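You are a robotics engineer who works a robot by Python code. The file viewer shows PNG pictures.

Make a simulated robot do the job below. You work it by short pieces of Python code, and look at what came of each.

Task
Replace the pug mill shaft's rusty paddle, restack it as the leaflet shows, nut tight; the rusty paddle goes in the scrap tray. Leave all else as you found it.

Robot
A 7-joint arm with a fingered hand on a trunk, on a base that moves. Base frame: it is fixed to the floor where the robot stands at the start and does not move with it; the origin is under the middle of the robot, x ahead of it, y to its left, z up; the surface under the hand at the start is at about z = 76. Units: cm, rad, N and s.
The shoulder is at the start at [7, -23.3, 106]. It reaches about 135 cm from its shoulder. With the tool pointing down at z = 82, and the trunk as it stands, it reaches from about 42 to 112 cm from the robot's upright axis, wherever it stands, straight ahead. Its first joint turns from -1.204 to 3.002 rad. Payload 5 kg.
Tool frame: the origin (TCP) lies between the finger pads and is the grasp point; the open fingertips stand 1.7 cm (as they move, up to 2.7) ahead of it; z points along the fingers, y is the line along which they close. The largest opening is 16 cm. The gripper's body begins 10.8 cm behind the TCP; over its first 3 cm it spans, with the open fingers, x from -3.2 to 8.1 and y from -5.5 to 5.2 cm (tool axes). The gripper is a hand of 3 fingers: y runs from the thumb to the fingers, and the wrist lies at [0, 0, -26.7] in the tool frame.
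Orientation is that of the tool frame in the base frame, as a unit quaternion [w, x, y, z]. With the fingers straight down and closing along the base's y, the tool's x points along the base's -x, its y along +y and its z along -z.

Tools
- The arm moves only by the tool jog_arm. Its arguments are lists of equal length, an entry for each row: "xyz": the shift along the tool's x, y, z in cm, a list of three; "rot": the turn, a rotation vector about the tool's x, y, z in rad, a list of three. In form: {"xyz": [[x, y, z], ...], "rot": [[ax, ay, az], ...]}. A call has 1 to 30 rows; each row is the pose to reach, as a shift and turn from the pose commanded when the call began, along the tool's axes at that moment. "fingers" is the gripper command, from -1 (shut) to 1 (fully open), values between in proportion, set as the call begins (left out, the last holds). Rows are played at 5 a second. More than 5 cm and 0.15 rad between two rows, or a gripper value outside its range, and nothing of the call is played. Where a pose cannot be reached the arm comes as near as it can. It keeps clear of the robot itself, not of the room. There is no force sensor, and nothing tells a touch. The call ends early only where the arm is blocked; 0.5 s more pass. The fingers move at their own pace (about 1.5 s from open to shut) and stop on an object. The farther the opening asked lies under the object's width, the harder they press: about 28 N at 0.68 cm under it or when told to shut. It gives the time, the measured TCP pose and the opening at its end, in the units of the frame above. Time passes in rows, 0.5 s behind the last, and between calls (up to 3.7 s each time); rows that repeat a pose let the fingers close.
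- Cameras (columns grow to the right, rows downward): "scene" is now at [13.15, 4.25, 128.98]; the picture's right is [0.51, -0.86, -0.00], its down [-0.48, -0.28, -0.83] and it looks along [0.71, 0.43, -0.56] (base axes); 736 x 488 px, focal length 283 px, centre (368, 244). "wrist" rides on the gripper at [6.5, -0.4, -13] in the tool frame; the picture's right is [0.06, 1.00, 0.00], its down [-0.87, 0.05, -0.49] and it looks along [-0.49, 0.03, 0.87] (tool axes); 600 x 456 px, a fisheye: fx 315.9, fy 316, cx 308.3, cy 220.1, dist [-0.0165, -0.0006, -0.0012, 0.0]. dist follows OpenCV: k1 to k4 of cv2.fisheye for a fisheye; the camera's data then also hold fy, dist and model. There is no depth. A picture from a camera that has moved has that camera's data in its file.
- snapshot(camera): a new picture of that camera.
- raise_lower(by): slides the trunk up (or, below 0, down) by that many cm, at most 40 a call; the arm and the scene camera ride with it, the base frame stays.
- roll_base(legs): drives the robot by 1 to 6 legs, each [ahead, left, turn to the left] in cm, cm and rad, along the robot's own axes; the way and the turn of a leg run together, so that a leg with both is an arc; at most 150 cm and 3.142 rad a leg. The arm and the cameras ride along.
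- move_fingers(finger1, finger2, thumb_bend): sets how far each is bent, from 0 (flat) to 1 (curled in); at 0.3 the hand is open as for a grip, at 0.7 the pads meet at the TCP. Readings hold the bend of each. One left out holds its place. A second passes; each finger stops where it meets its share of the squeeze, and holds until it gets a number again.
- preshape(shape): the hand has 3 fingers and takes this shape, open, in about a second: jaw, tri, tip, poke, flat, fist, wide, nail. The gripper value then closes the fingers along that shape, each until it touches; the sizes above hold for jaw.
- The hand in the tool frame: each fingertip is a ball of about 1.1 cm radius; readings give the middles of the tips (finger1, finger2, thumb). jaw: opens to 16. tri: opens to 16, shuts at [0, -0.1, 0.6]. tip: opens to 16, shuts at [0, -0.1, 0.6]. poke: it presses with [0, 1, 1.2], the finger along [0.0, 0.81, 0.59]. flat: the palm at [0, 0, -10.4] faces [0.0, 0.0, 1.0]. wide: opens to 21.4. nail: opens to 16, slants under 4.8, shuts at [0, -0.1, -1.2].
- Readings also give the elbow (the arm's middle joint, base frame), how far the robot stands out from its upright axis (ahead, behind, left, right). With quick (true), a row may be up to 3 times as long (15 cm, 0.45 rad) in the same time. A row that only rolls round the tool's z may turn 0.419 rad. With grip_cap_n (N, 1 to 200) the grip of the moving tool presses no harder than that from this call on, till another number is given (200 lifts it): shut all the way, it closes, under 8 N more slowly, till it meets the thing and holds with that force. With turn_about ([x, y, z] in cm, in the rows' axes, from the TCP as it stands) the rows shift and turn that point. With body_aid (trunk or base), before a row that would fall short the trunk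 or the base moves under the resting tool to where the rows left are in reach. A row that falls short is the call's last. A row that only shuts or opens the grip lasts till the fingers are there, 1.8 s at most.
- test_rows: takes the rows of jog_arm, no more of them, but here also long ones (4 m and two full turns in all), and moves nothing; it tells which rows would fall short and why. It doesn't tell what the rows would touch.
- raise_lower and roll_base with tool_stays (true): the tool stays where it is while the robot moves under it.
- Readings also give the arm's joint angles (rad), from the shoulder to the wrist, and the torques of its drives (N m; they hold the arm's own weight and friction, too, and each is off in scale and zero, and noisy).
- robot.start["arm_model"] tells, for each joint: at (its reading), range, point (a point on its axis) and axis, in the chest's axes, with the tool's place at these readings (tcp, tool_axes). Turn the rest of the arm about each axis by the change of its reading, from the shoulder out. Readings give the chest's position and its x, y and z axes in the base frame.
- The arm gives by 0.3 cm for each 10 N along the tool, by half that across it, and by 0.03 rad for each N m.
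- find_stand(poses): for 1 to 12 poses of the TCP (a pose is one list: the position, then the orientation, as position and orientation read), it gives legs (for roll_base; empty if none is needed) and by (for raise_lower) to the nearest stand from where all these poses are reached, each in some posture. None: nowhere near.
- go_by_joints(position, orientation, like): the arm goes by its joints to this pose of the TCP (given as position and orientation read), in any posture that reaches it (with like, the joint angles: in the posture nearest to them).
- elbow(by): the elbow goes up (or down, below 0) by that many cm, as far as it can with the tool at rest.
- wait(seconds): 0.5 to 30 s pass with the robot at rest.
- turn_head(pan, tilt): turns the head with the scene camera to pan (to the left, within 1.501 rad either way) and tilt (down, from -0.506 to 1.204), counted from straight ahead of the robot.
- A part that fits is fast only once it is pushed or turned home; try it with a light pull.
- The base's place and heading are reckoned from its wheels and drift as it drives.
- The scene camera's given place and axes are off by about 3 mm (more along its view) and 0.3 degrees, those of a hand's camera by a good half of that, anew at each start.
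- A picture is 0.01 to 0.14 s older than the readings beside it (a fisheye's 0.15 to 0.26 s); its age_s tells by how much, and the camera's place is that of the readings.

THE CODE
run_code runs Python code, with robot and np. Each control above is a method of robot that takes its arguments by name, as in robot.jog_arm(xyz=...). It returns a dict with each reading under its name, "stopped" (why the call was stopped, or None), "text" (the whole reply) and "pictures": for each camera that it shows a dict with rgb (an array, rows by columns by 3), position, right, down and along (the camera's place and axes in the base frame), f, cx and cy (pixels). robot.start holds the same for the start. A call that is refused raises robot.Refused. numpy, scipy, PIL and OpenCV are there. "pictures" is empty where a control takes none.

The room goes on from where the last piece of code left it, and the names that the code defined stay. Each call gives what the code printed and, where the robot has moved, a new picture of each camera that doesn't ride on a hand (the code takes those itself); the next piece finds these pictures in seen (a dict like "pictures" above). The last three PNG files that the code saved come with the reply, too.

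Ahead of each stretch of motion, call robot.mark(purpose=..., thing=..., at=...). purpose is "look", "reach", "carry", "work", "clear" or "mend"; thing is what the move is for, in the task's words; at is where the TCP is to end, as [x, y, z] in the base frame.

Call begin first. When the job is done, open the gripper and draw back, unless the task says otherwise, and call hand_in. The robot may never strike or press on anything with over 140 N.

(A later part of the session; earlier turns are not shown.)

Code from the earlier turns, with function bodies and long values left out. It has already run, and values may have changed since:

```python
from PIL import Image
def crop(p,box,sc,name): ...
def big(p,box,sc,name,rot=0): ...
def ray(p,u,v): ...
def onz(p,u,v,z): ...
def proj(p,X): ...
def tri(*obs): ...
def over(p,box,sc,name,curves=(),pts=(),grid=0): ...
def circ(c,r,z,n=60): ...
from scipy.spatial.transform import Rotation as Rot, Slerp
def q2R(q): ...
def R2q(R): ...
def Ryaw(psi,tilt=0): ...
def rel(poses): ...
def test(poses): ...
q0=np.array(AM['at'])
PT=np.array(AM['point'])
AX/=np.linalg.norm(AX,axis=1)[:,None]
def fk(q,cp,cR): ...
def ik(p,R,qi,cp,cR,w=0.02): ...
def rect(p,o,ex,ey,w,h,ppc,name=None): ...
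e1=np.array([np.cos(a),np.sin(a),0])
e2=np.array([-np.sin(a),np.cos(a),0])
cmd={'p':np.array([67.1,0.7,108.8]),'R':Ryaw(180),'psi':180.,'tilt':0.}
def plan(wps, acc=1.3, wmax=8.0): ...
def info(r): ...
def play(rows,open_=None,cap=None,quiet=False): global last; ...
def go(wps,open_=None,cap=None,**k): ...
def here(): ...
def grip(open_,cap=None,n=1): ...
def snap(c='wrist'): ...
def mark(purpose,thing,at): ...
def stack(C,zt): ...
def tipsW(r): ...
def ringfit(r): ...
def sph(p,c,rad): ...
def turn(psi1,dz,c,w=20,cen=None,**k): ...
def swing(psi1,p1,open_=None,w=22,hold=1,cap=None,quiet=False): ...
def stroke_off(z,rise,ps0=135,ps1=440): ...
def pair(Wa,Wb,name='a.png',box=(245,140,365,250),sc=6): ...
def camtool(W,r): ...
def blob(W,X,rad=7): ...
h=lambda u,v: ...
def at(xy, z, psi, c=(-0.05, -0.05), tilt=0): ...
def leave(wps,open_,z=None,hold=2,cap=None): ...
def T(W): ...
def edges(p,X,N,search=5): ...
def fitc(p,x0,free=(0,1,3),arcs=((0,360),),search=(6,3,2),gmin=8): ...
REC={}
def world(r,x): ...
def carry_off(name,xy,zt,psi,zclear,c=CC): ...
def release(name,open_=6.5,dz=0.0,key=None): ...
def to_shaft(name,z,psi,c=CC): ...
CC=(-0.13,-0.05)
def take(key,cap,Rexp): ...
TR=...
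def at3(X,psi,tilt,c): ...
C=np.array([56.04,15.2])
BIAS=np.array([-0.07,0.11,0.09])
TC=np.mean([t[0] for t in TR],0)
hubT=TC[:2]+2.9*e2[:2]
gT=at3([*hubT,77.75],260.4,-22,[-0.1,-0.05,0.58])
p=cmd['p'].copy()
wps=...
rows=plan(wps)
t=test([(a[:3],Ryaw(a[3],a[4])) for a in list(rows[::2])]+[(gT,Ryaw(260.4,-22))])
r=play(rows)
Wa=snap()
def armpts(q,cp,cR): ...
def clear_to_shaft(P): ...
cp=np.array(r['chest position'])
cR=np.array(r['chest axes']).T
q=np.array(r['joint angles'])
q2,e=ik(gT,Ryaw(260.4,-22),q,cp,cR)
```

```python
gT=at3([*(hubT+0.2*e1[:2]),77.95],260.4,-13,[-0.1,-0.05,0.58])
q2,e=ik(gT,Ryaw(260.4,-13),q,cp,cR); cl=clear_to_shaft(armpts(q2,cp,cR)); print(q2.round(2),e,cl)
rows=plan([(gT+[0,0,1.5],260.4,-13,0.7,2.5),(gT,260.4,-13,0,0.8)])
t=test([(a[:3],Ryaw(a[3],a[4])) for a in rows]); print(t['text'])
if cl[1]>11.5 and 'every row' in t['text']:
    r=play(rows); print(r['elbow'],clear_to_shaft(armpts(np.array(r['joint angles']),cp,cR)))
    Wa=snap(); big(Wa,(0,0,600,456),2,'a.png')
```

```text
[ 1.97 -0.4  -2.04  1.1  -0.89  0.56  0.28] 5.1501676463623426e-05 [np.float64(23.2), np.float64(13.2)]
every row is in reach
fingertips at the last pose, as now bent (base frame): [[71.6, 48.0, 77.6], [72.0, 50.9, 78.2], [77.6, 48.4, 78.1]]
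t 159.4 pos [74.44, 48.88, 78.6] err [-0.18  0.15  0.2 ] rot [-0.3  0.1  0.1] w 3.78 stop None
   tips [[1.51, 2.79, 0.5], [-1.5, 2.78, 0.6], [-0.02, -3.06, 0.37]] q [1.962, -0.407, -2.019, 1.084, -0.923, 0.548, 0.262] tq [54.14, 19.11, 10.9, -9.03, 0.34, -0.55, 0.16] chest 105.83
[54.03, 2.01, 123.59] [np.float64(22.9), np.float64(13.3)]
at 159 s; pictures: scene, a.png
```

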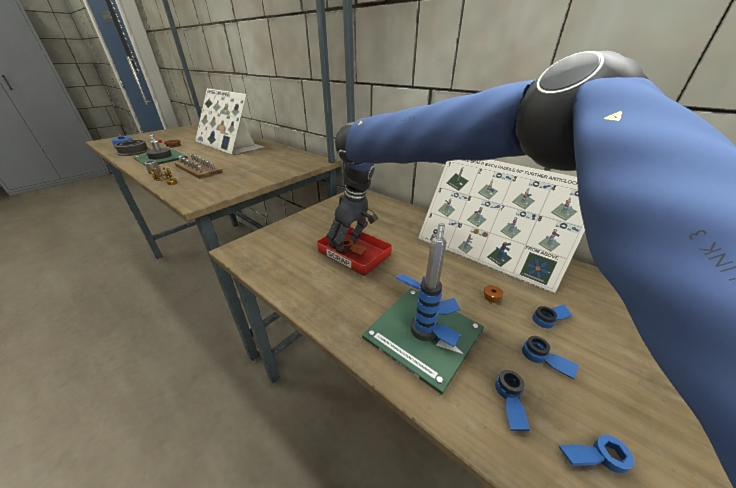

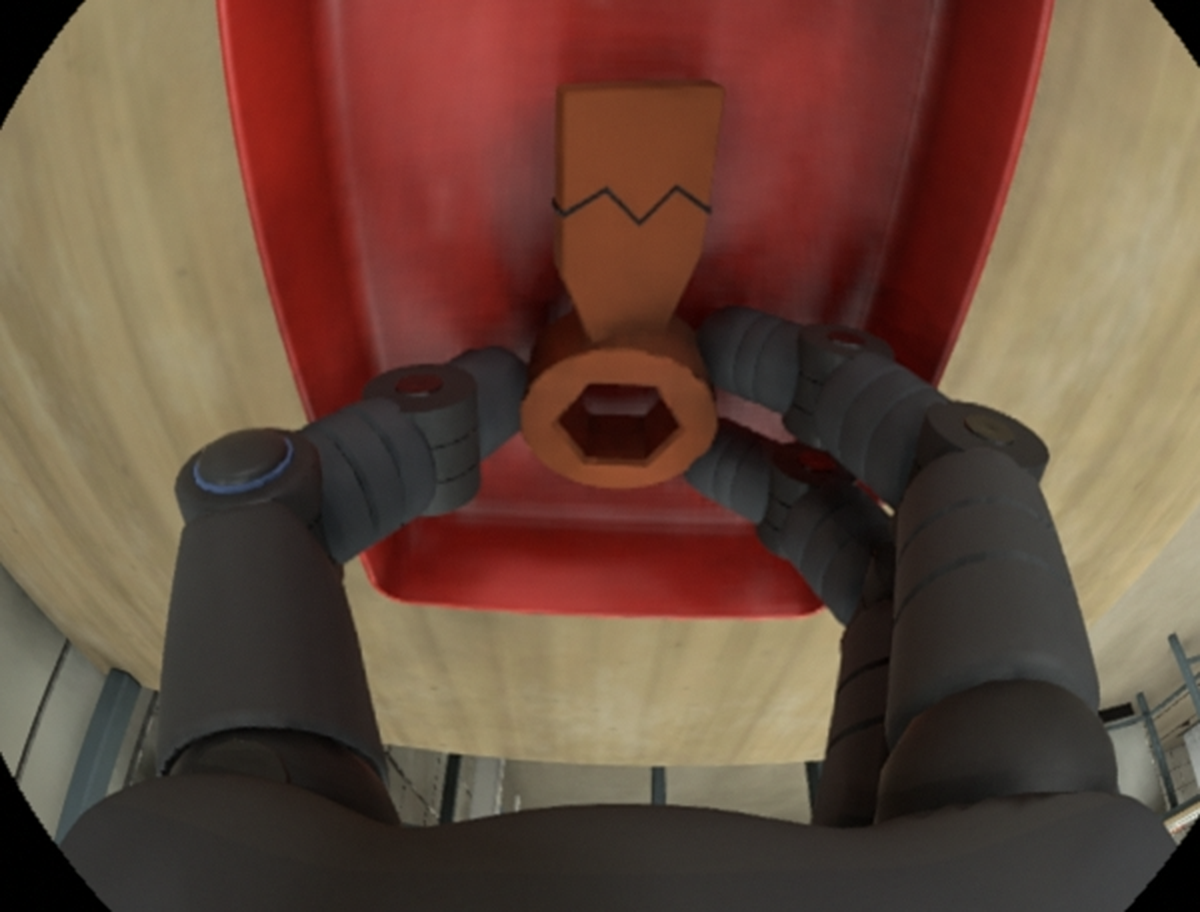

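```python
Wr=release('rusty paddle',open_=5.0,key='rusty'); big(Wr,(100,0,520,330),2,'a.png')
p=cmd['p'].copy(); gN=at([49.1,-19.1],83,122,CC)
wps=[([p[0]-0.3,p[1]-0.3,86],260,-19,3,3),([72,43,108],240,-20,10,4.5),([62,16,113],185,-8,10,4.8),([gN[0]+1,gN[1]+2,106],135,0,12,4.8),(gN,122,0,0,4.5)]
rows=plan(wps); print(len(rows))
t=test([(a[:3],Ryaw(a[3],a[4])) for a in list(rows[1::2])+[rows[-1]]]); print(t['text'])
print([(a.round(0).tolist()) for a in rows if np.hypot(a[0]-56,a[1]-15.2)<18])
```

```text
t 160.7 pos [74.64, 48.64, 78.57] err [ 0.02 -0.09  0.17] rot [-0.3  0.1  0.1] w 4.85 stop None
   tips [[1.55, 3.31, 0.54], [-1.46, 3.28, 0.54], [0.04, -3.58, 0.51]] q [1.962, -0.407, -2.021, 1.082, -0.925, 0.55, 0.26] tq [53.38, 15.55, 12.18, -6.84, 0.26, -0.17, 0.21] chest 105.82
29
every row is in reach
fingertips at the last pose, as now bent (base frame): [[51.2, -16.0, 82.6], [52.8, -18.5, 82.5], [46.1, -20.9, 82.6]]
[[67.0, 29.0, 111.0, 211.0, -14.0], [65.0, 25.0, 111.0, 203.0, -12.0], [64.0, 21.0, 112.0, 195.0, -10.0], [62.0, 17.0, 112.0, 188.0, -9.0], [61.0, 12.0, 112.0, 180.0, -7.0], [59.0, 8.0, 111.0, 173.0, -6.0], [58.0, 4.0, 110.0, 166.0, -5.0], [56.0, -1.0, 109.0, 160.0, -4.0]]
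at 161 s; pictures: scene, a.png
```

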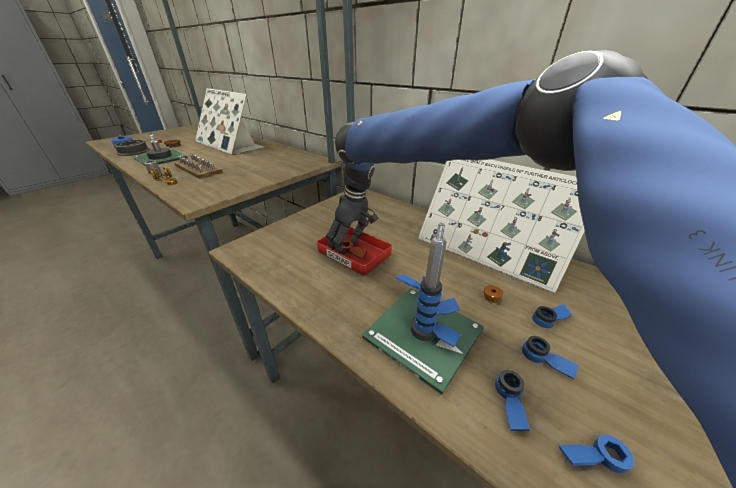

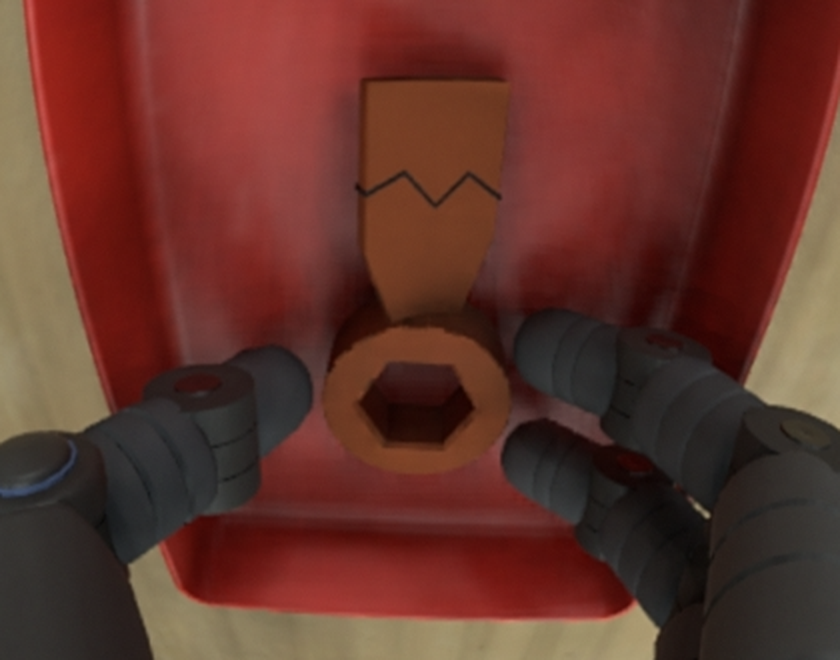

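```python
mark('reach','new paddle',[49.1,-19.1,78.2])
r=play(rows)
Wa=snap(); rN=r
zt=r['position'][2]-77.68
x,e=fitc(T(Wa),[-0.1,0.0,zt,2.275],free=(0,1,3),arcs=((60,300),),search=(9,4,2)); print(x,e,world(r,x))
im1=rect(T(Wa),[3,0,zt],[0,1,0],[-1,0,0],8,14,60)
Wp=REC['P6']['W']; im2=rect(T(Wp),[3,0,0.3],[0,1,0],[-1,0,0],8,14,60)
Image.fromarray(np.hstack([im1,im2])).save('a.png')
```

```text
t 167.7 pos [49.2, -18.99, 83.11] err [0.06 0.08 0.2 ] rot [-0.3  0.   0.1] w 4.93 stop None
   tips [[1.5, 3.52, 0.57], [-1.52, 3.5, 0.67], [0.04, -3.58, 0.51]] q [2.281, 0.738, -2.058, 2.482, -1.189, 0.326, 2.69] tq [38.62, -13.44, 13.2, -4.94, -0.27, -0.41, 0.33] chest 105.91
[ 0.03  -0.28   5.43   2.282] 0.25 [ 48.94585877 -19.13765067  77.68065275]
at 168 s; pictures: scene, a.png
```

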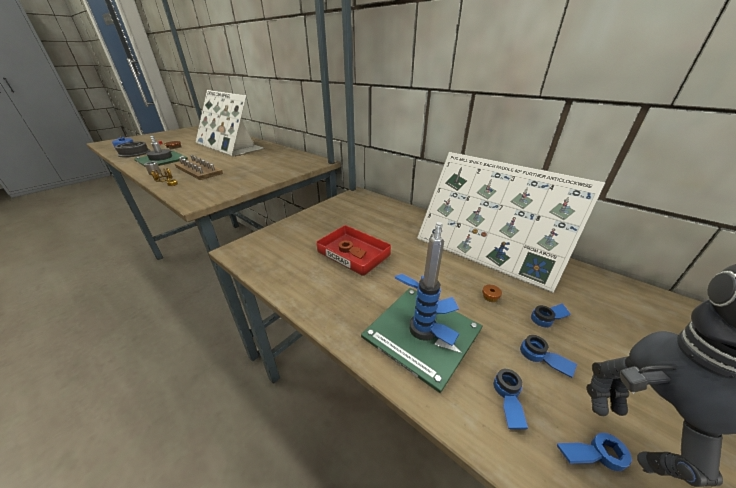

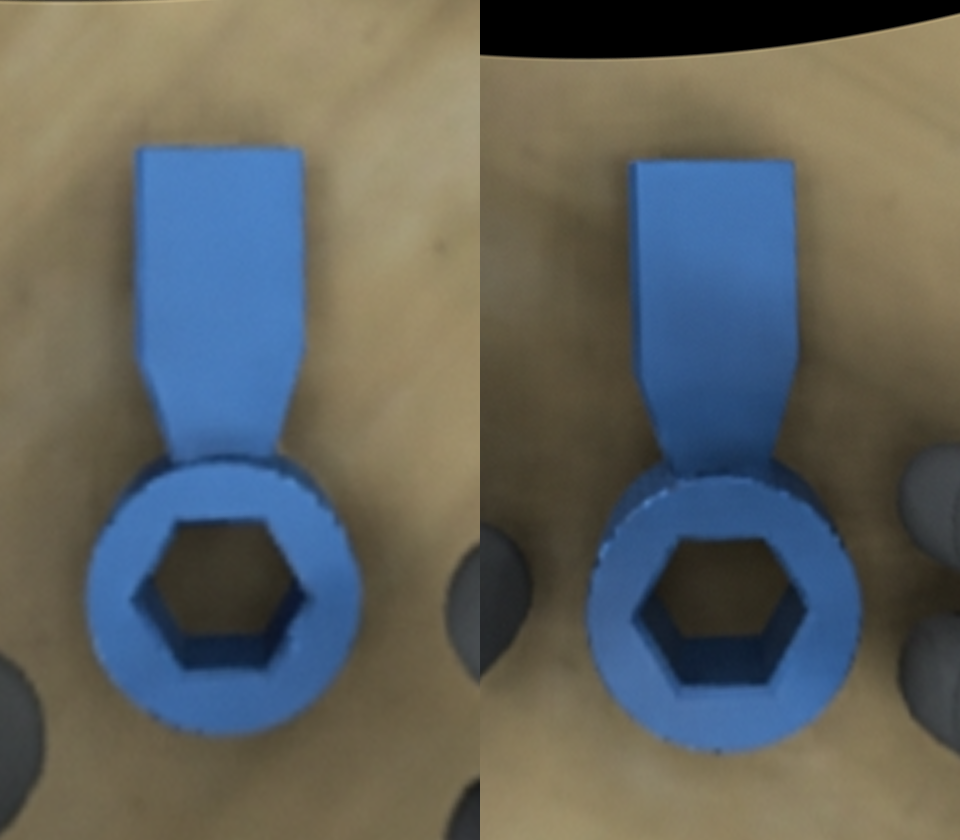

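```python
CC=(-0.2,-0.03)
def toolgoal(x,zt,c,psi=None):
    # commanded TCP that brings the thing seen at tool xy x (tool as now commanded) to tool point c, at measured height zt
    psi=cmd['psi'] if psi is None else psi
    X=cmd['p']+cmd['R']@np.r_[x[:2],0]; g=X-Ryaw(psi)@np.r_[c,0]; g[2]=zt-BIAS[2]; return g
g=toolgoal(x,78.27,CC); print(g)
r=go([(g+[0,0,2.8],122,0,1,0.9),(g,122,0,0,1.2)],open_=6.5)
Wa=snap()
x,e=fitc(T(Wa),[-0.2,0.0,0.55,2.278],free=(0,1,2),arcs=((60,300),)); print(x,e,world(r,x))
assert abs(x[0]+0.2)<0.35 and abs(x[1])<0.4
Wb=take('N',20,3.12); pair(Wa,Wb,box=(215,10,395,260),sc=4)
```

```text
[ 48.80961945 -19.01068654  78.18      ]
t 169.0 pos [48.91, -19.07, 78.38] err [ 0.1  -0.06  0.2 ] rot [-0.3  0.2  0.1] w 6.46 stop None
   tips [[1.54, 4.32, 0.63], [-1.54, 4.32, 0.59], [-0.06, -4.39, 0.48]] q [2.199, 0.724, -2.094, 2.491, -1.168, 0.216, 2.698] tq [40.89, -11.01, 12.14, -4.54, -0.24, -0.17, 0.32] chest 105.84
[-0.178 -0.082  1.06   2.278] 0.21 [ 48.93205547 -19.26992451  77.3209666 ]
t 170.7 pos [48.89, -18.93, 78.44] err [0.08 0.08 0.26] rot [-0.2  0.1  0.1] w 3.87 stop None
   tips [[1.4, 2.65, 0.6], [-1.5, 2.75, 0.57], [-0.04, -3.28, 0.46]] q [2.199, 0.724, -2.093, 2.492, -1.168, 0.215, 2.7] tq [41.02, -12.86, 12.55, -4.29, -0.53, -0.3, 0.19] chest 105.84
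   ring in tool [-0.15 -0.11] R 3.17 world [ 48.87 -19.12  77.9 ]
at 171 s; pictures: scene, a.png
```

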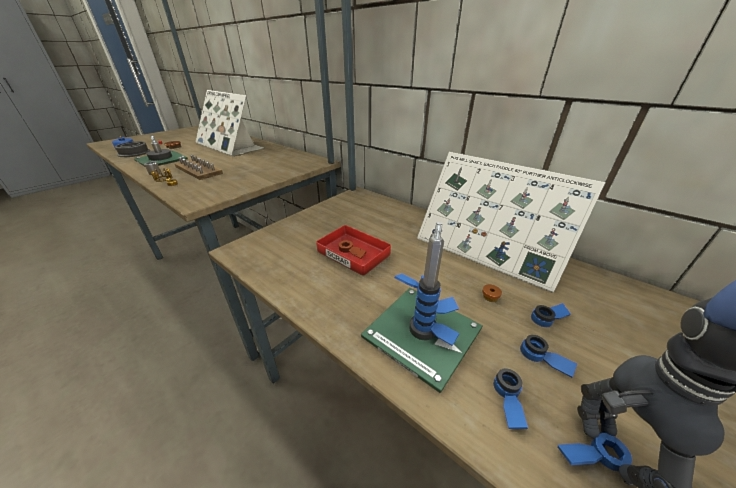

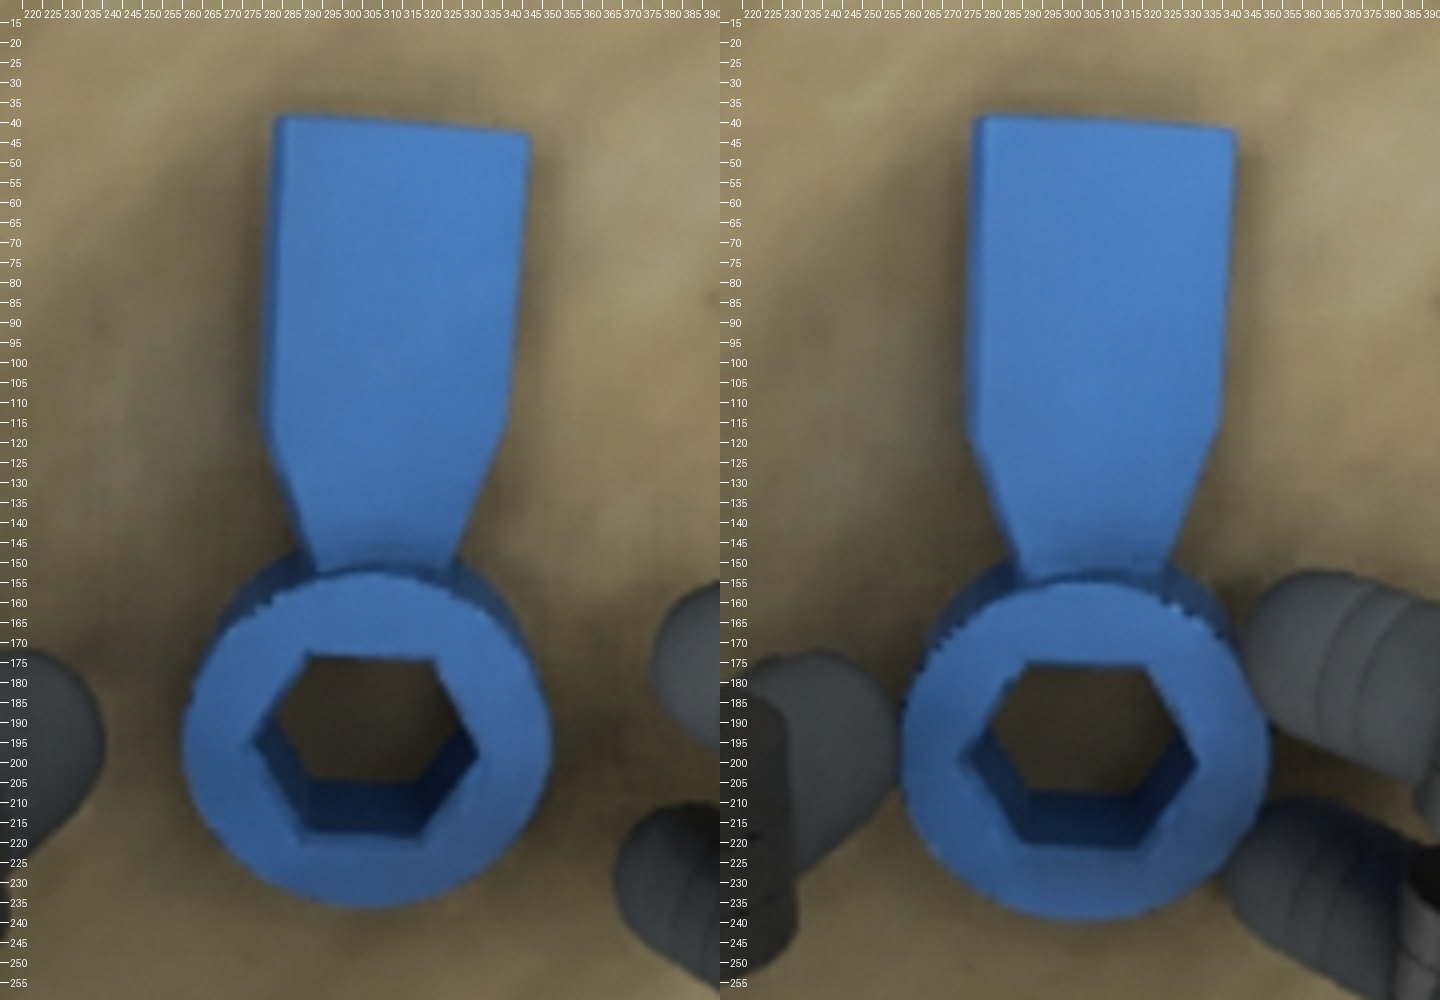

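```python
mark('carry','new paddle',[56,15.2,94.5])
p=cmd['p'].copy()
r=go([(p+[0,0,1.5],122,0,0,0.6)])
Wc=snap(); pair(Wb,Wc,box=(215,10,395,260),sc=4)
for W in (Wb,Wc): print(fitc(T(W),[-0.3,-0.1,1.0,2.278],free=(0,1,2),arcs=((135,245),(295,335),(25,55),(80,100))))
```

```text
t 171.8 pos [48.83, -18.91, 79.92] err [0.02 0.1  0.24] rot [-0.3  0.   0.1] w 3.8 stop None
   tips [[1.5, 2.49, 0.58], [-1.5, 2.75, 0.57], [-0.02, -3.21, 0.37]] q [2.222, 0.73, -2.075, 2.491, -1.178, 0.25, 2.698] tq [39.14, -13.68, 14.07, -4.41, -0.17, -0.15, 0.14] chest 105.84
(array([-0.207, -0.125,  0.774,  2.278]), 0.25)
(array([-0.208, -0.076,  0.669,  2.278]), 0.23)
at 172 s; pictures: scene, a.png
```

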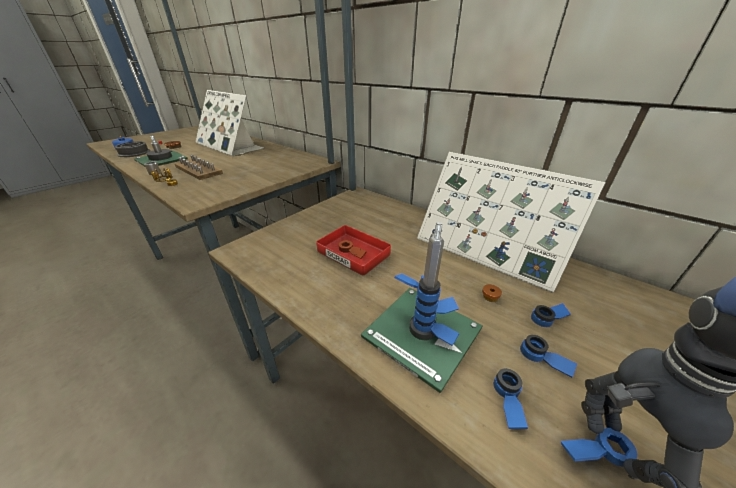

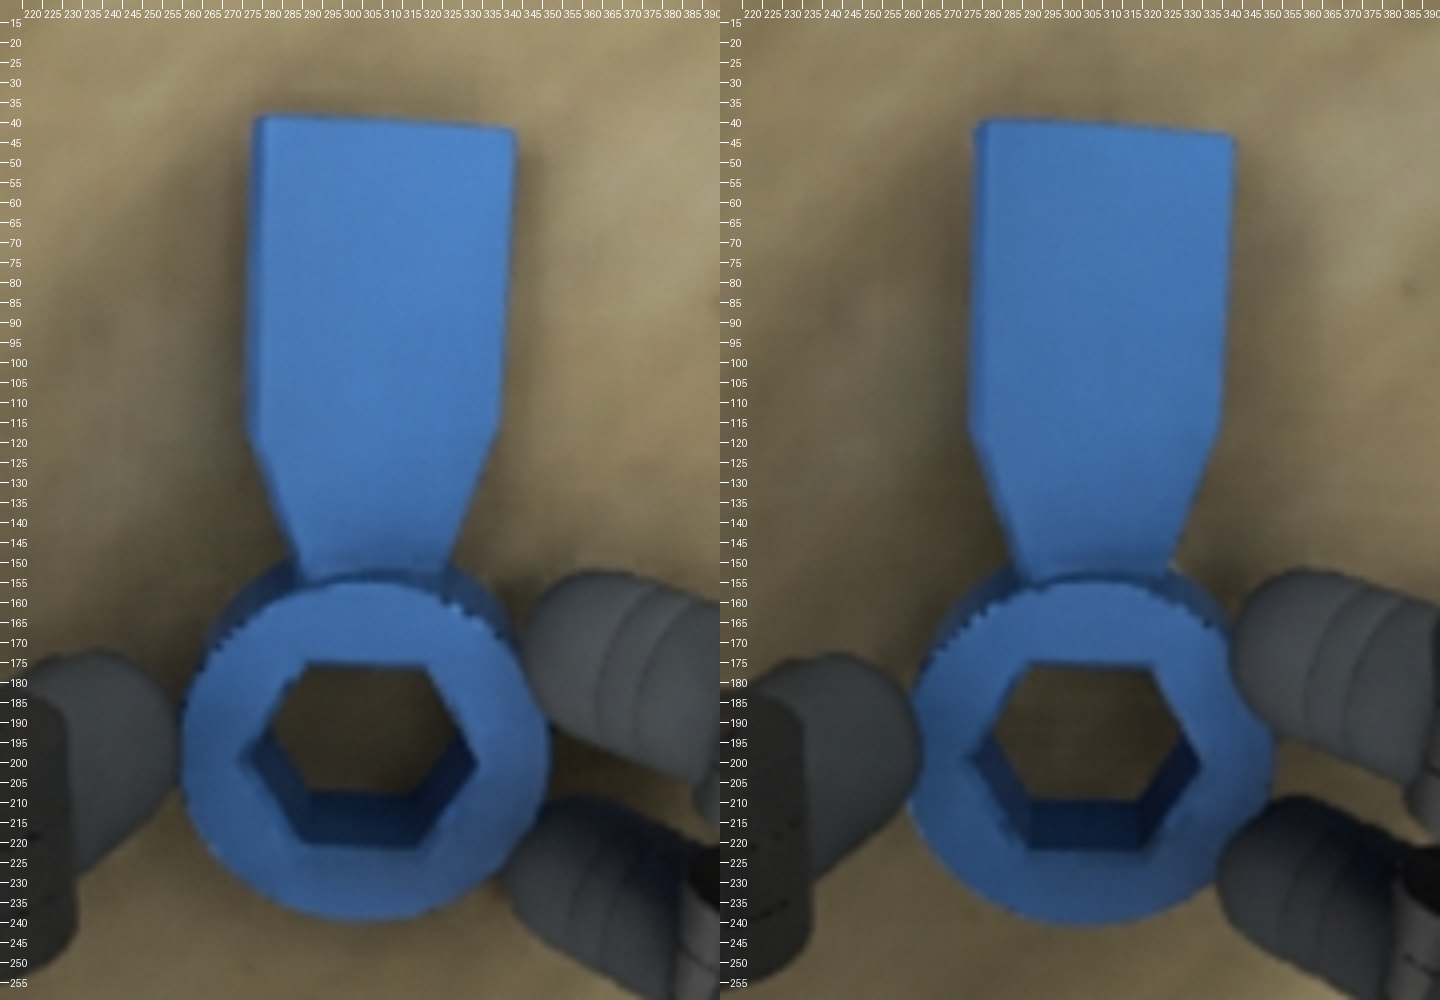

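```python
def carry_on(name,psi,c,zstop,zclear,zend):
    p=cmd['p'].copy(); g=at(C,zstop,psi,c); mark('carry',name,[g[0],g[1],zend])
    return go([([p[0],p[1],zclear+0.5],cmd['psi']+(psi-cmd['psi'])*.5,0,12,4.5),([g[0],g[1],zclear+2.2],psi,0,2.2,4.0),(g,psi,0,0,1.5)])
r=carry_on('new paddle',140.4,(-0.2,-0.07),104.7,108,94.5)
Wa=snap(); rA=r
def studfit(W,r,g=(-0.2,-0.05)):
    z=r['position'][2]-104.7; return fitc(T(W),[g[0],g[1],z,0.52],free=(0,1),arcs=((70,290),),search=(6,3,2))
xs,e=studfit(Wa,r); print('stud',xs,e)
xh,e=fitc(T(Wa),[-0.2,-0.1,0.7,2.278],free=(0,1,2),arcs=((135,245),(295,335),(25,55),(80,100))); print('hub',xh,e)
over(T(Wa),(225,20,385,260),5,'a.png',curves=[circ(xs,xs[3],xs[2]),(circ(xh,xh[3],xh[2]),'lime')],grid=10)
```

```text
t 176.3 pos [55.85, 15.36, 104.73] err [-0.15  0.09  0.12] rot [0.  0.  0.2] w 3.72 stop None
   tips [[1.5, 2.49, 0.58], [-1.5, 2.75, 0.57], [-0.02, -3.21, 0.37]] q [2.44, 0.133, -1.82, 1.888, -1.148, 0.771, 2.503] tq [43.23, 10.51, 13.25, -11.88, -0.05, -0.16, 0.35] chest 105.89
stud [-0.18 -0.14  0.03  0.52] 0.23
hub [-0.198 -0.083  0.553  2.278] 0.5
at 176 s; pictures: scene, a.png
```

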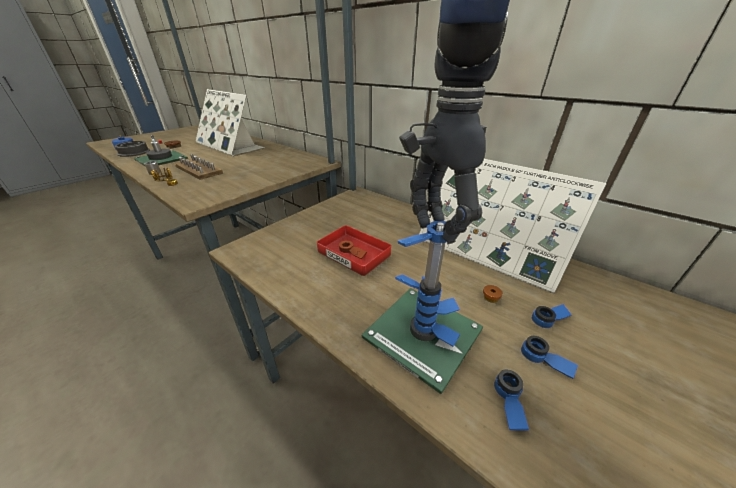

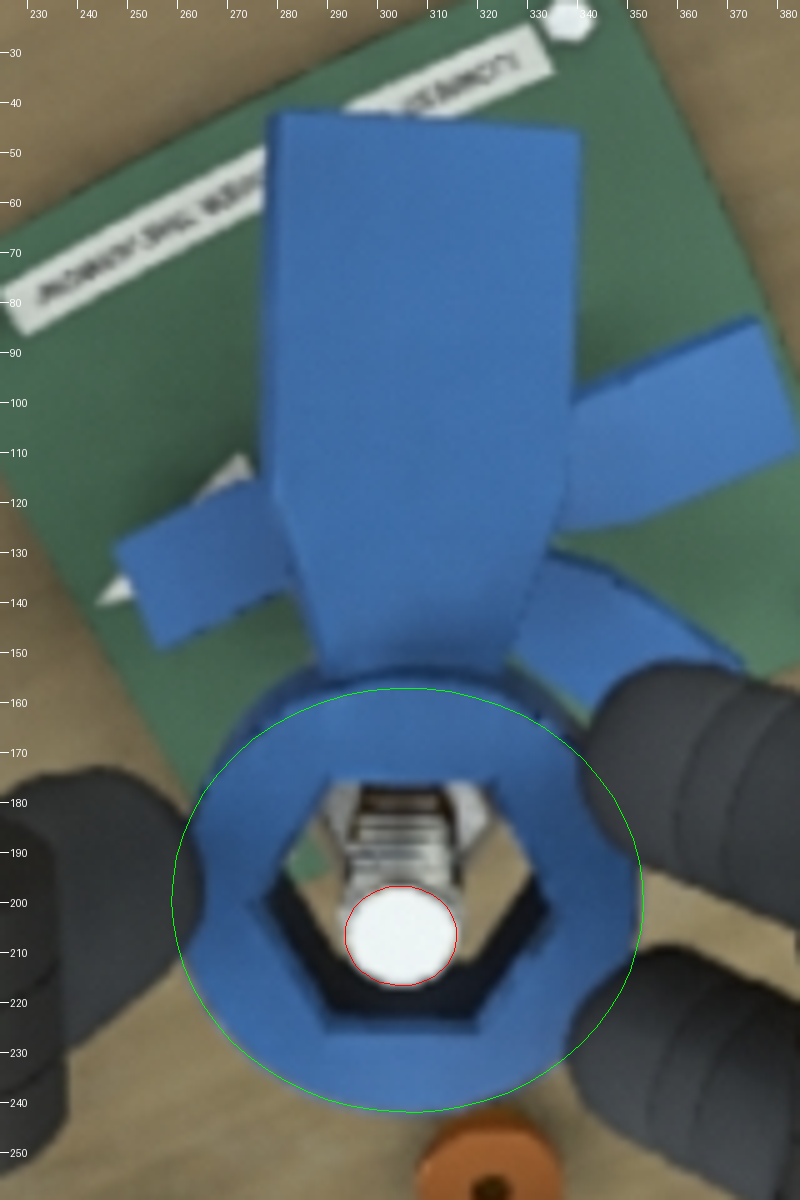

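```python
AXc=(cmd['p']+cmd['R']@np.r_[xs[:2],0])[:2]; print(AXc)
def onax(ztop,psi,tilt,c): return np.r_[AXc,ztop-BIAS[2]]-Ryaw(psi,tilt)@np.array(c)
ch=[-0.2,-0.08,0.6]
mark('work','new paddle',[56,15.2,94.5])
r=go([(onax(103.6,139.5,4.5,ch),139.5,4.5,0,0.4),(onax(100.0,139.5,4.5,ch),139.5,4.5,0,0.7)],wmax=3)
Wb=snap(); pair(Wa,Wb,box=(215,10,395,290),sc=4)
```

```text
[56.04997006 15.04881255]
t 178.1 pos [55.88, 15.4, 100.76] err [-0.11  0.19  0.24] rot [ 0.1 -0.1  0.1] w 3.69 stop None
   tips [[1.51, 2.4, 0.64], [-1.5, 2.75, 0.57], [-0.02, -3.21, 0.37]] q [2.358, 0.168, -1.82, 1.922, -1.094, 0.726, 2.555] tq [44.62, 10.79, 13.3, -9.29, -0.27, -0.61, 0.3] chest 105.9
at 178 s; pictures: scene, a.png
```

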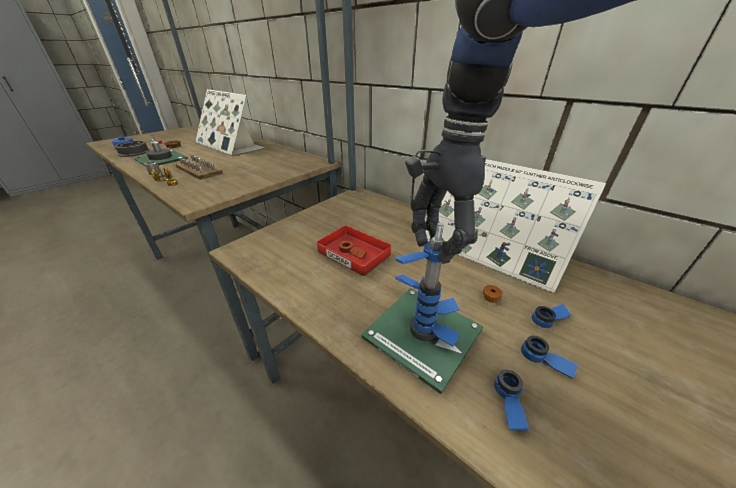

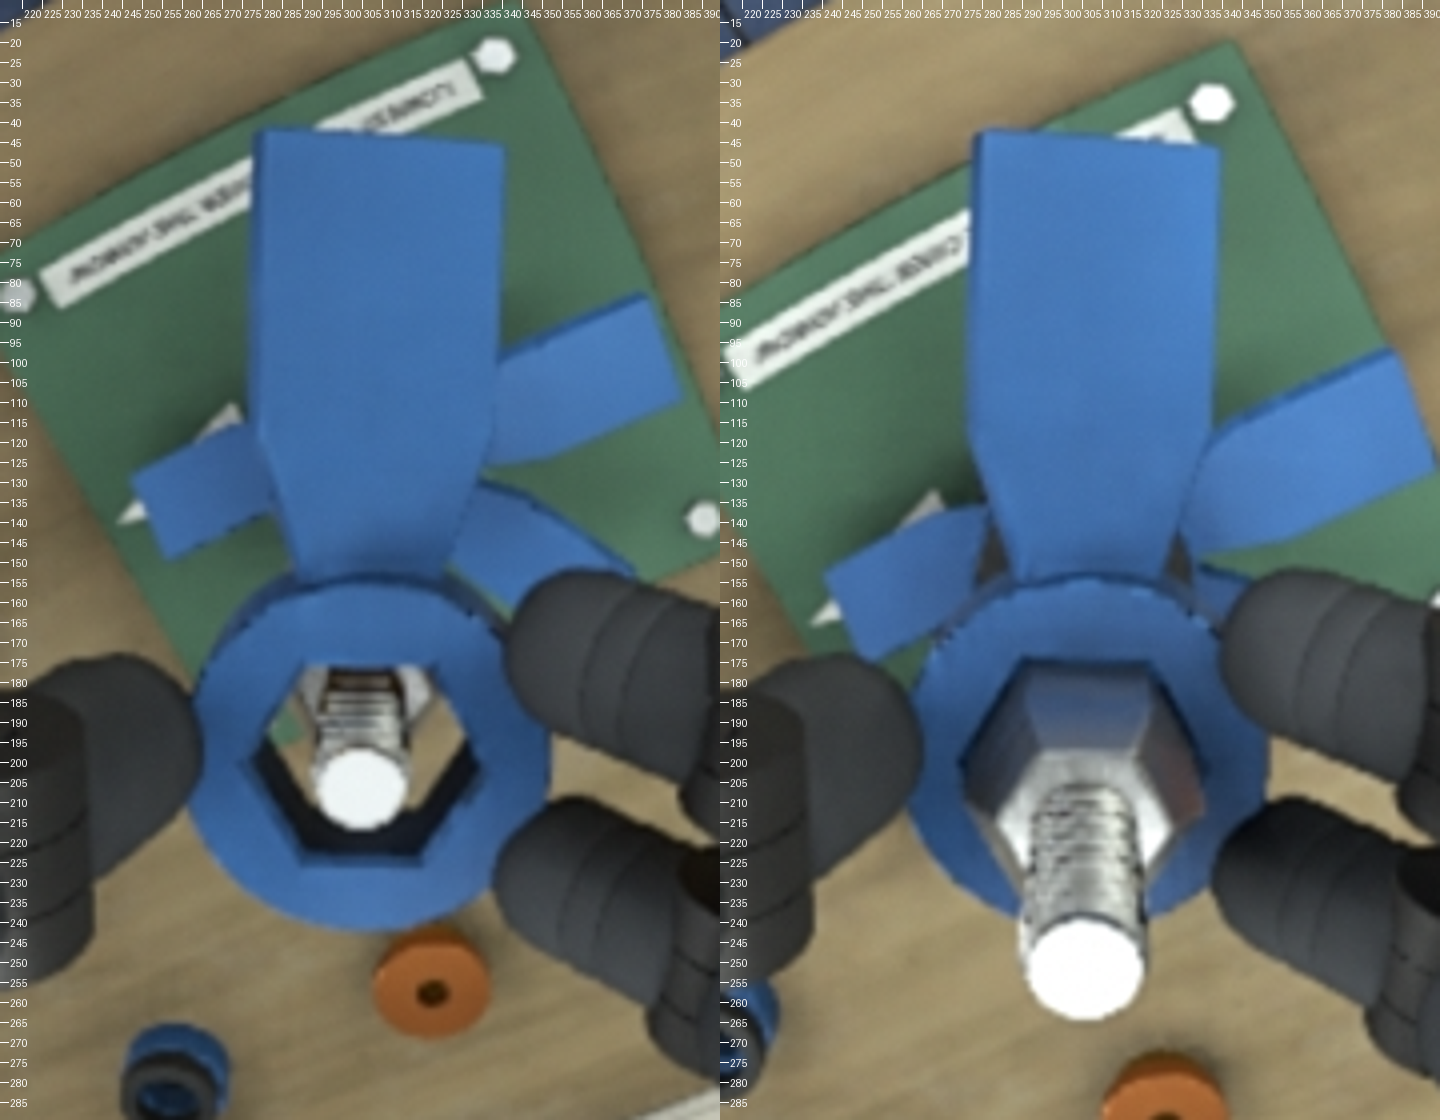

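```python
r=go([(onax(93.9,139.5,4.5,ch),139.5,4.5,0,1.3)])
Wa=snap()
Wr=release('new paddle',open_=6.5,key='Non')
Wr=snap()
pair(Wa,Wr,box=(215,10,395,290),sc=4)
over(snap('scene'),(375,215,485,345),8,'c.png',grid=5)
```

```text
t 179.7 pos [55.94, 15.2, 94.66] err [-0.05 -0.01  0.24] rot [0.3 0.1 0.1] w 3.71 stop None
   tips [[1.51, 2.4, 0.64], [-1.5, 2.75, 0.57], [-0.02, -3.21, 0.37]] q [2.283, 0.161, -1.845, 1.967, -1.061, 0.627, 2.59] tq [47.22, 11.14, 10.81, -8.59, -0.72, -0.83, 0.28] chest 105.94
t 181.0 pos [55.95, 15.27, 94.67] err [-0.04  0.06  0.25] rot [ 0.1 -0.   0.2] w 6.51 stop None
   tips [[1.44, 4.2, 0.65], [-1.54, 4.34, 0.56], [-0.06, -4.38, 0.32]] q [2.283, 0.161, -1.845, 1.969, -1.061, 0.625, 2.59] tq [46.55, 8.71, 13.69, -10.02, 0.02, -0.13, 0.25] chest 105.94
at 181 s; pictures: scene, a.png, c.png
```

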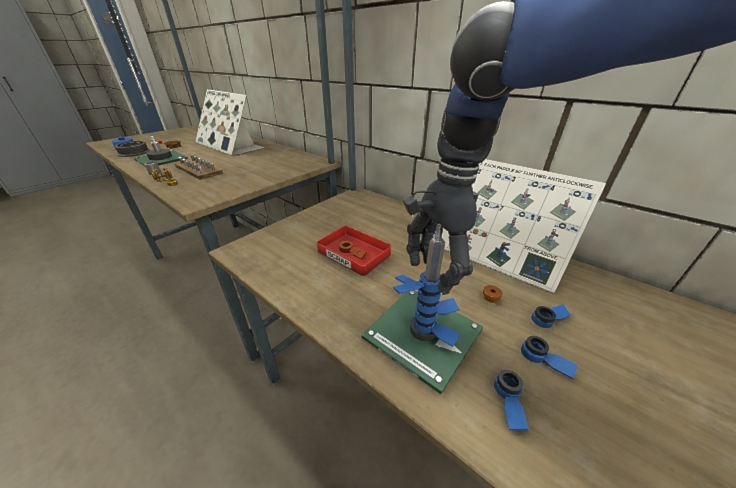

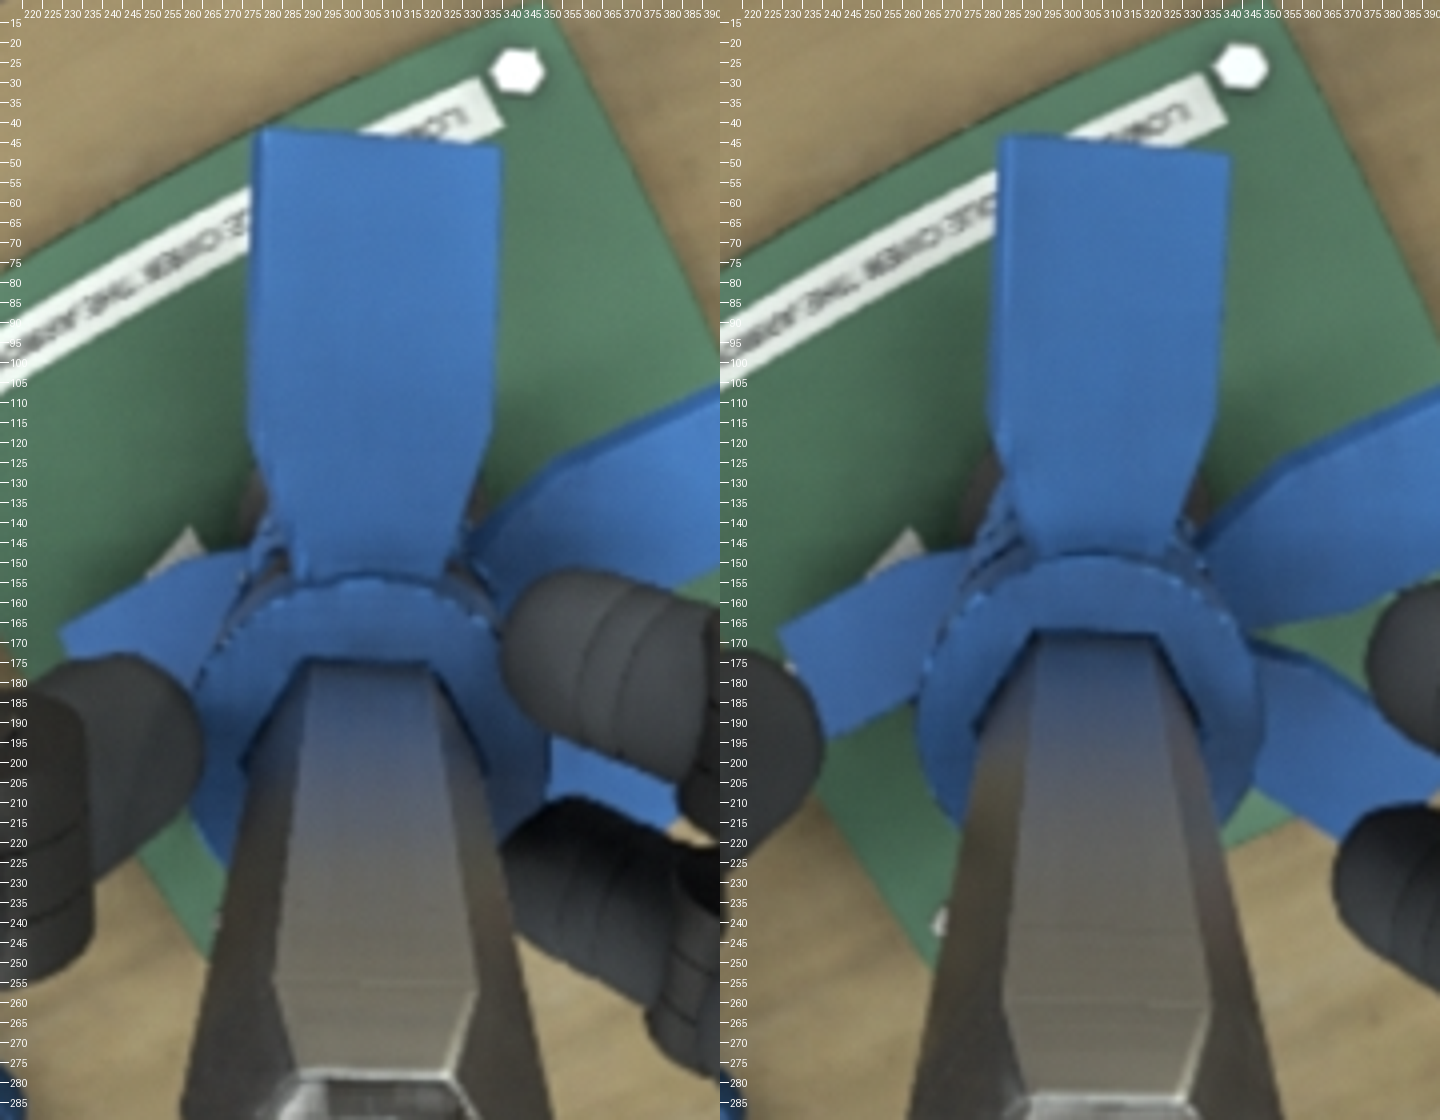

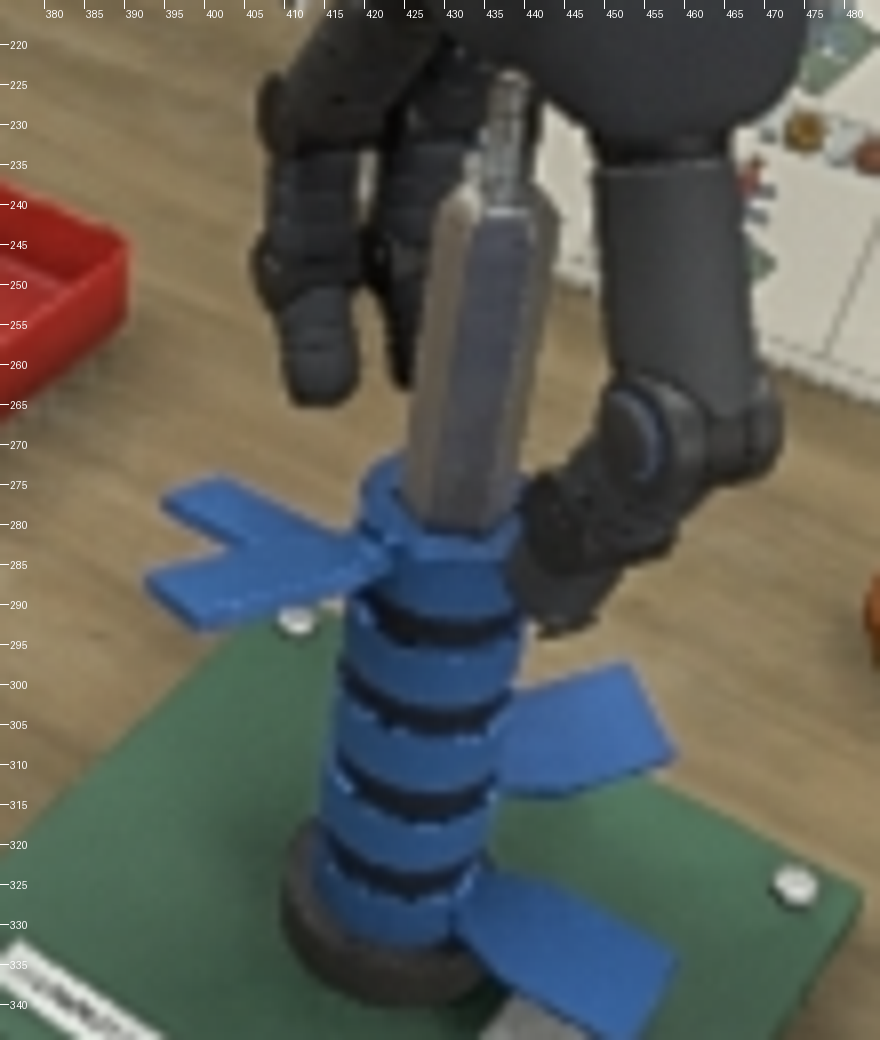

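```python
def from_shaft(name,g,psi):
    p=cmd['p'].copy(); mark('reach',name,g)
    return go([([p[0],p[1],109.8],cmd['psi']+(psi-cmd['psi'])*.1,0,2.5,3.5),([g[0],g[1],107.5],cmd['psi']+(psi-cmd['psi'])*.6,0,12,4.5),(g+[0,0,2.5],psi,0,1,4.5),(g,psi,0,0,1.5)])
def recgoal(key,xt,c,dz=0):
    k=REC[key]['cmd']; g=k['p']+k['R']@np.r_[np.array(xt[:2])-np.array(c),0]; g[2]+=dz; return g,k['psi']
g,psi=recgoal('S5',(-0.072,0.007),(-0.2,-0.02),dz=-0.1)
r=from_shaft('spacer',g,psi)
Wa=snap(); x,e=fitc(T(Wa),[-0.2,0.0,0.6,2.11],free=(0,1,2),arcs=((60,300),)); print(x,e)
assert abs(x[0]+0.2)<0.35 and abs(x[1])<0.4 and 0.2<x[2]<0.95
Wb=take('S5b',14,2.98); pair(Wa,Wb,box=(215,110,395,290),sc=4)
```

```text
t 184.8 pos [51.86, -3.31, 79.48] err [0.01 0.09 0.05] rot [ 0.  -0.1  0. ] w 6.52 stop None
   tips [[1.44, 4.2, 0.65], [-1.54, 4.34, 0.56], [-0.06, -4.38, 0.32]] q [2.224, 0.368, -2.077, 2.339, -0.988, 0.274, 1.808] tq [44.6, -2.11, 11.73, -4.35, -0.37, -0.16, 0.3] chest 106.04
[-0.282 -0.094  0.67   2.11 ] 0.23
t 186.7 pos [51.88, -3.3, 79.48] err [0.03 0.1  0.05] rot [ 0.  -0.1 -0.1] w 3.61 stop None
   tips [[1.51, 2.32, 0.58], [-1.55, 2.84, 0.64], [0.03, -3.21, 0.51]] q [2.224, 0.368, -2.077, 2.337, -0.988, 0.274, 1.808] tq [45.99, -2.69, 11.85, -5.06, -0.42, -0.01, 0.46] chest 106.04
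   ring in tool [-0.48 -0.11] R 3.14 world [52.37 -3.37 78.9 ]
at 187 s; pictures: scene, a.png
```

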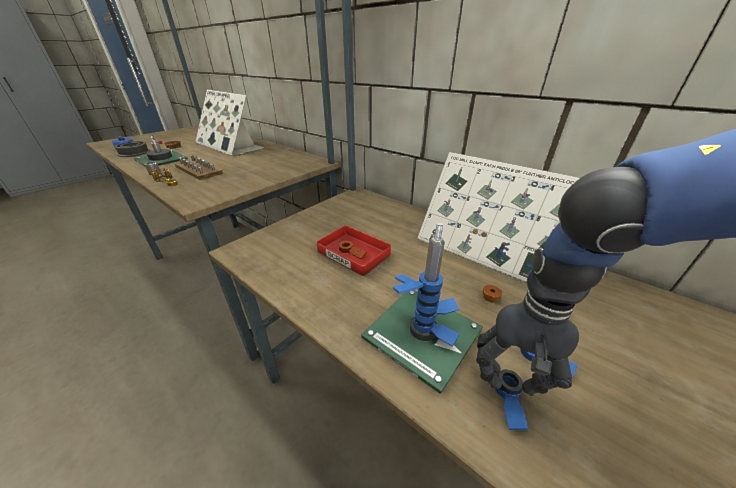

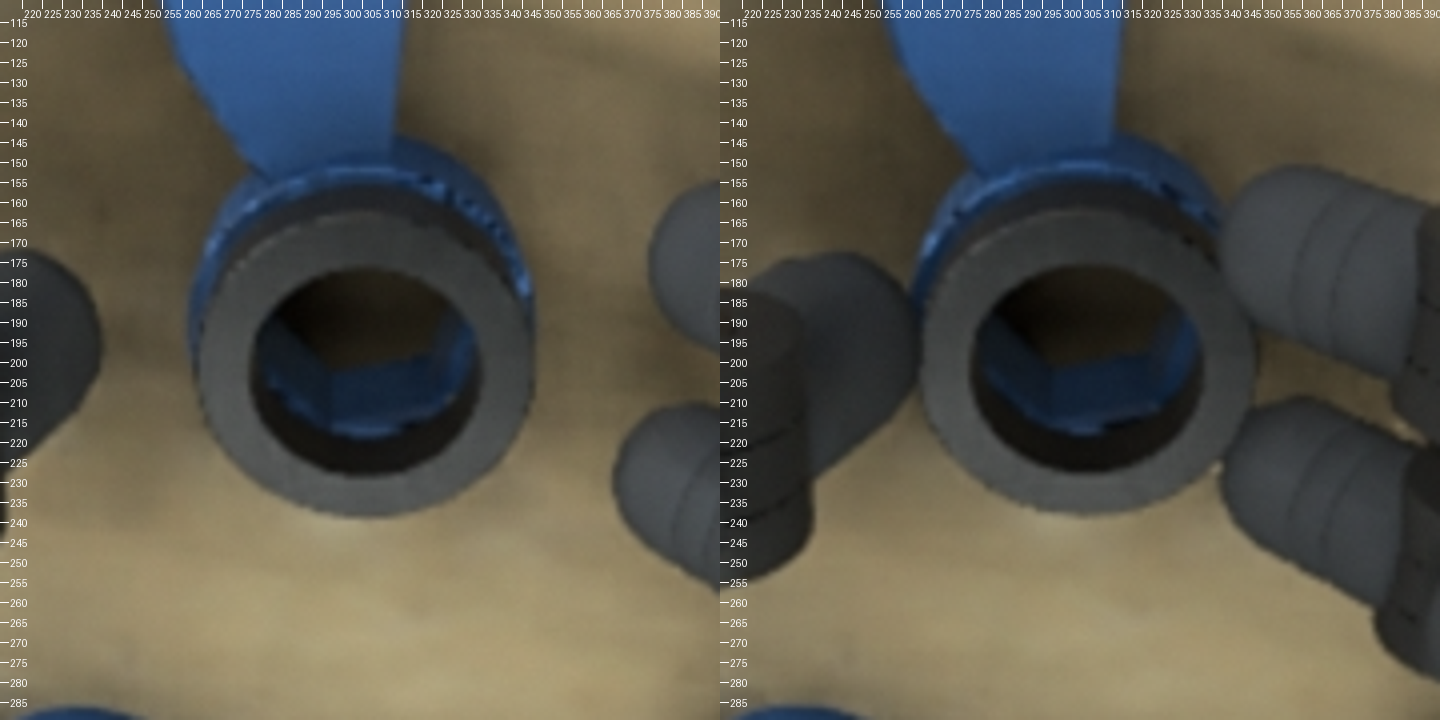

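```python
def carry_on(name,psi,c,zstop,zclear,zend,hold=0):
    p=cmd['p'].copy(); g=at(C,zstop,psi,c); mark('carry',name,[g[0],g[1],zend])
    rows=plan([(p+[0,0,1.5],cmd['psi'],0,0.7,1.0),([p[0],p[1],zclear+0.5],cmd['psi']+(psi-cmd['psi'])*.5,0,12,4.5),([g[0],g[1],zclear+2.2],psi,0,2.2,4.0),(g,psi,0,0,1.5)])
    return play([here()]*hold+list(rows))
r=carry_on('spacer',185,(-0.22,-0.05),104.5,107.5,94.5,hold=2)
Wa=snap()
xs,e=studfit(Wa,r); print('stud',xs,e)
def spfit(W,z=0.6): return fitc(T(W),[-0.25,-0.05,z,2.11],free=(0,1,2),arcs=((135,245),(80,100)),search=(4,2))
xh,e=spfit(Wa); print('ring',xh,e); xb,e=fitc(T(Wa),[-0.25,-0.05,0.62,1.45],free=(0,1,3),arcs=((-100,-30),(30,100),(130,230)),search=(3,2)); print('bore',xb,e)
over(T(Wa),(235,130,385,260),6,'a.png',curves=[circ(xs,xs[3],xs[2]),(circ(xh,xh[3],xh[2]),'lime'),(circ(xb,xb[3],xb[2]),'cyan')],grid=10)
```

```text
t 191.0 pos [55.78, 15.17, 104.57] err [-0.11  0.05  0.16] rot [ 0.  -0.1 -0.1] w 3.23 stop None
   tips [[1.48, 2.19, 0.6], [-1.51, 2.45, 0.58], [-0.02, -3.07, 0.48]] q [2.484, 0.126, -1.873, 1.901, -1.075, 0.792, 1.752] tq [40.91, 11.94, 12.02, -9.81, -0.12, -0.04, 0.21] chest 105.93
stud [-0.255 -0.043 -0.13   0.52 ] 0.23
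ring [-0.34  -0.058  0.795  2.11 ] 0.25
bore [-0.273 -0.071  0.62   1.419] 0.26
at 191 s; pictures: scene, a.png
```

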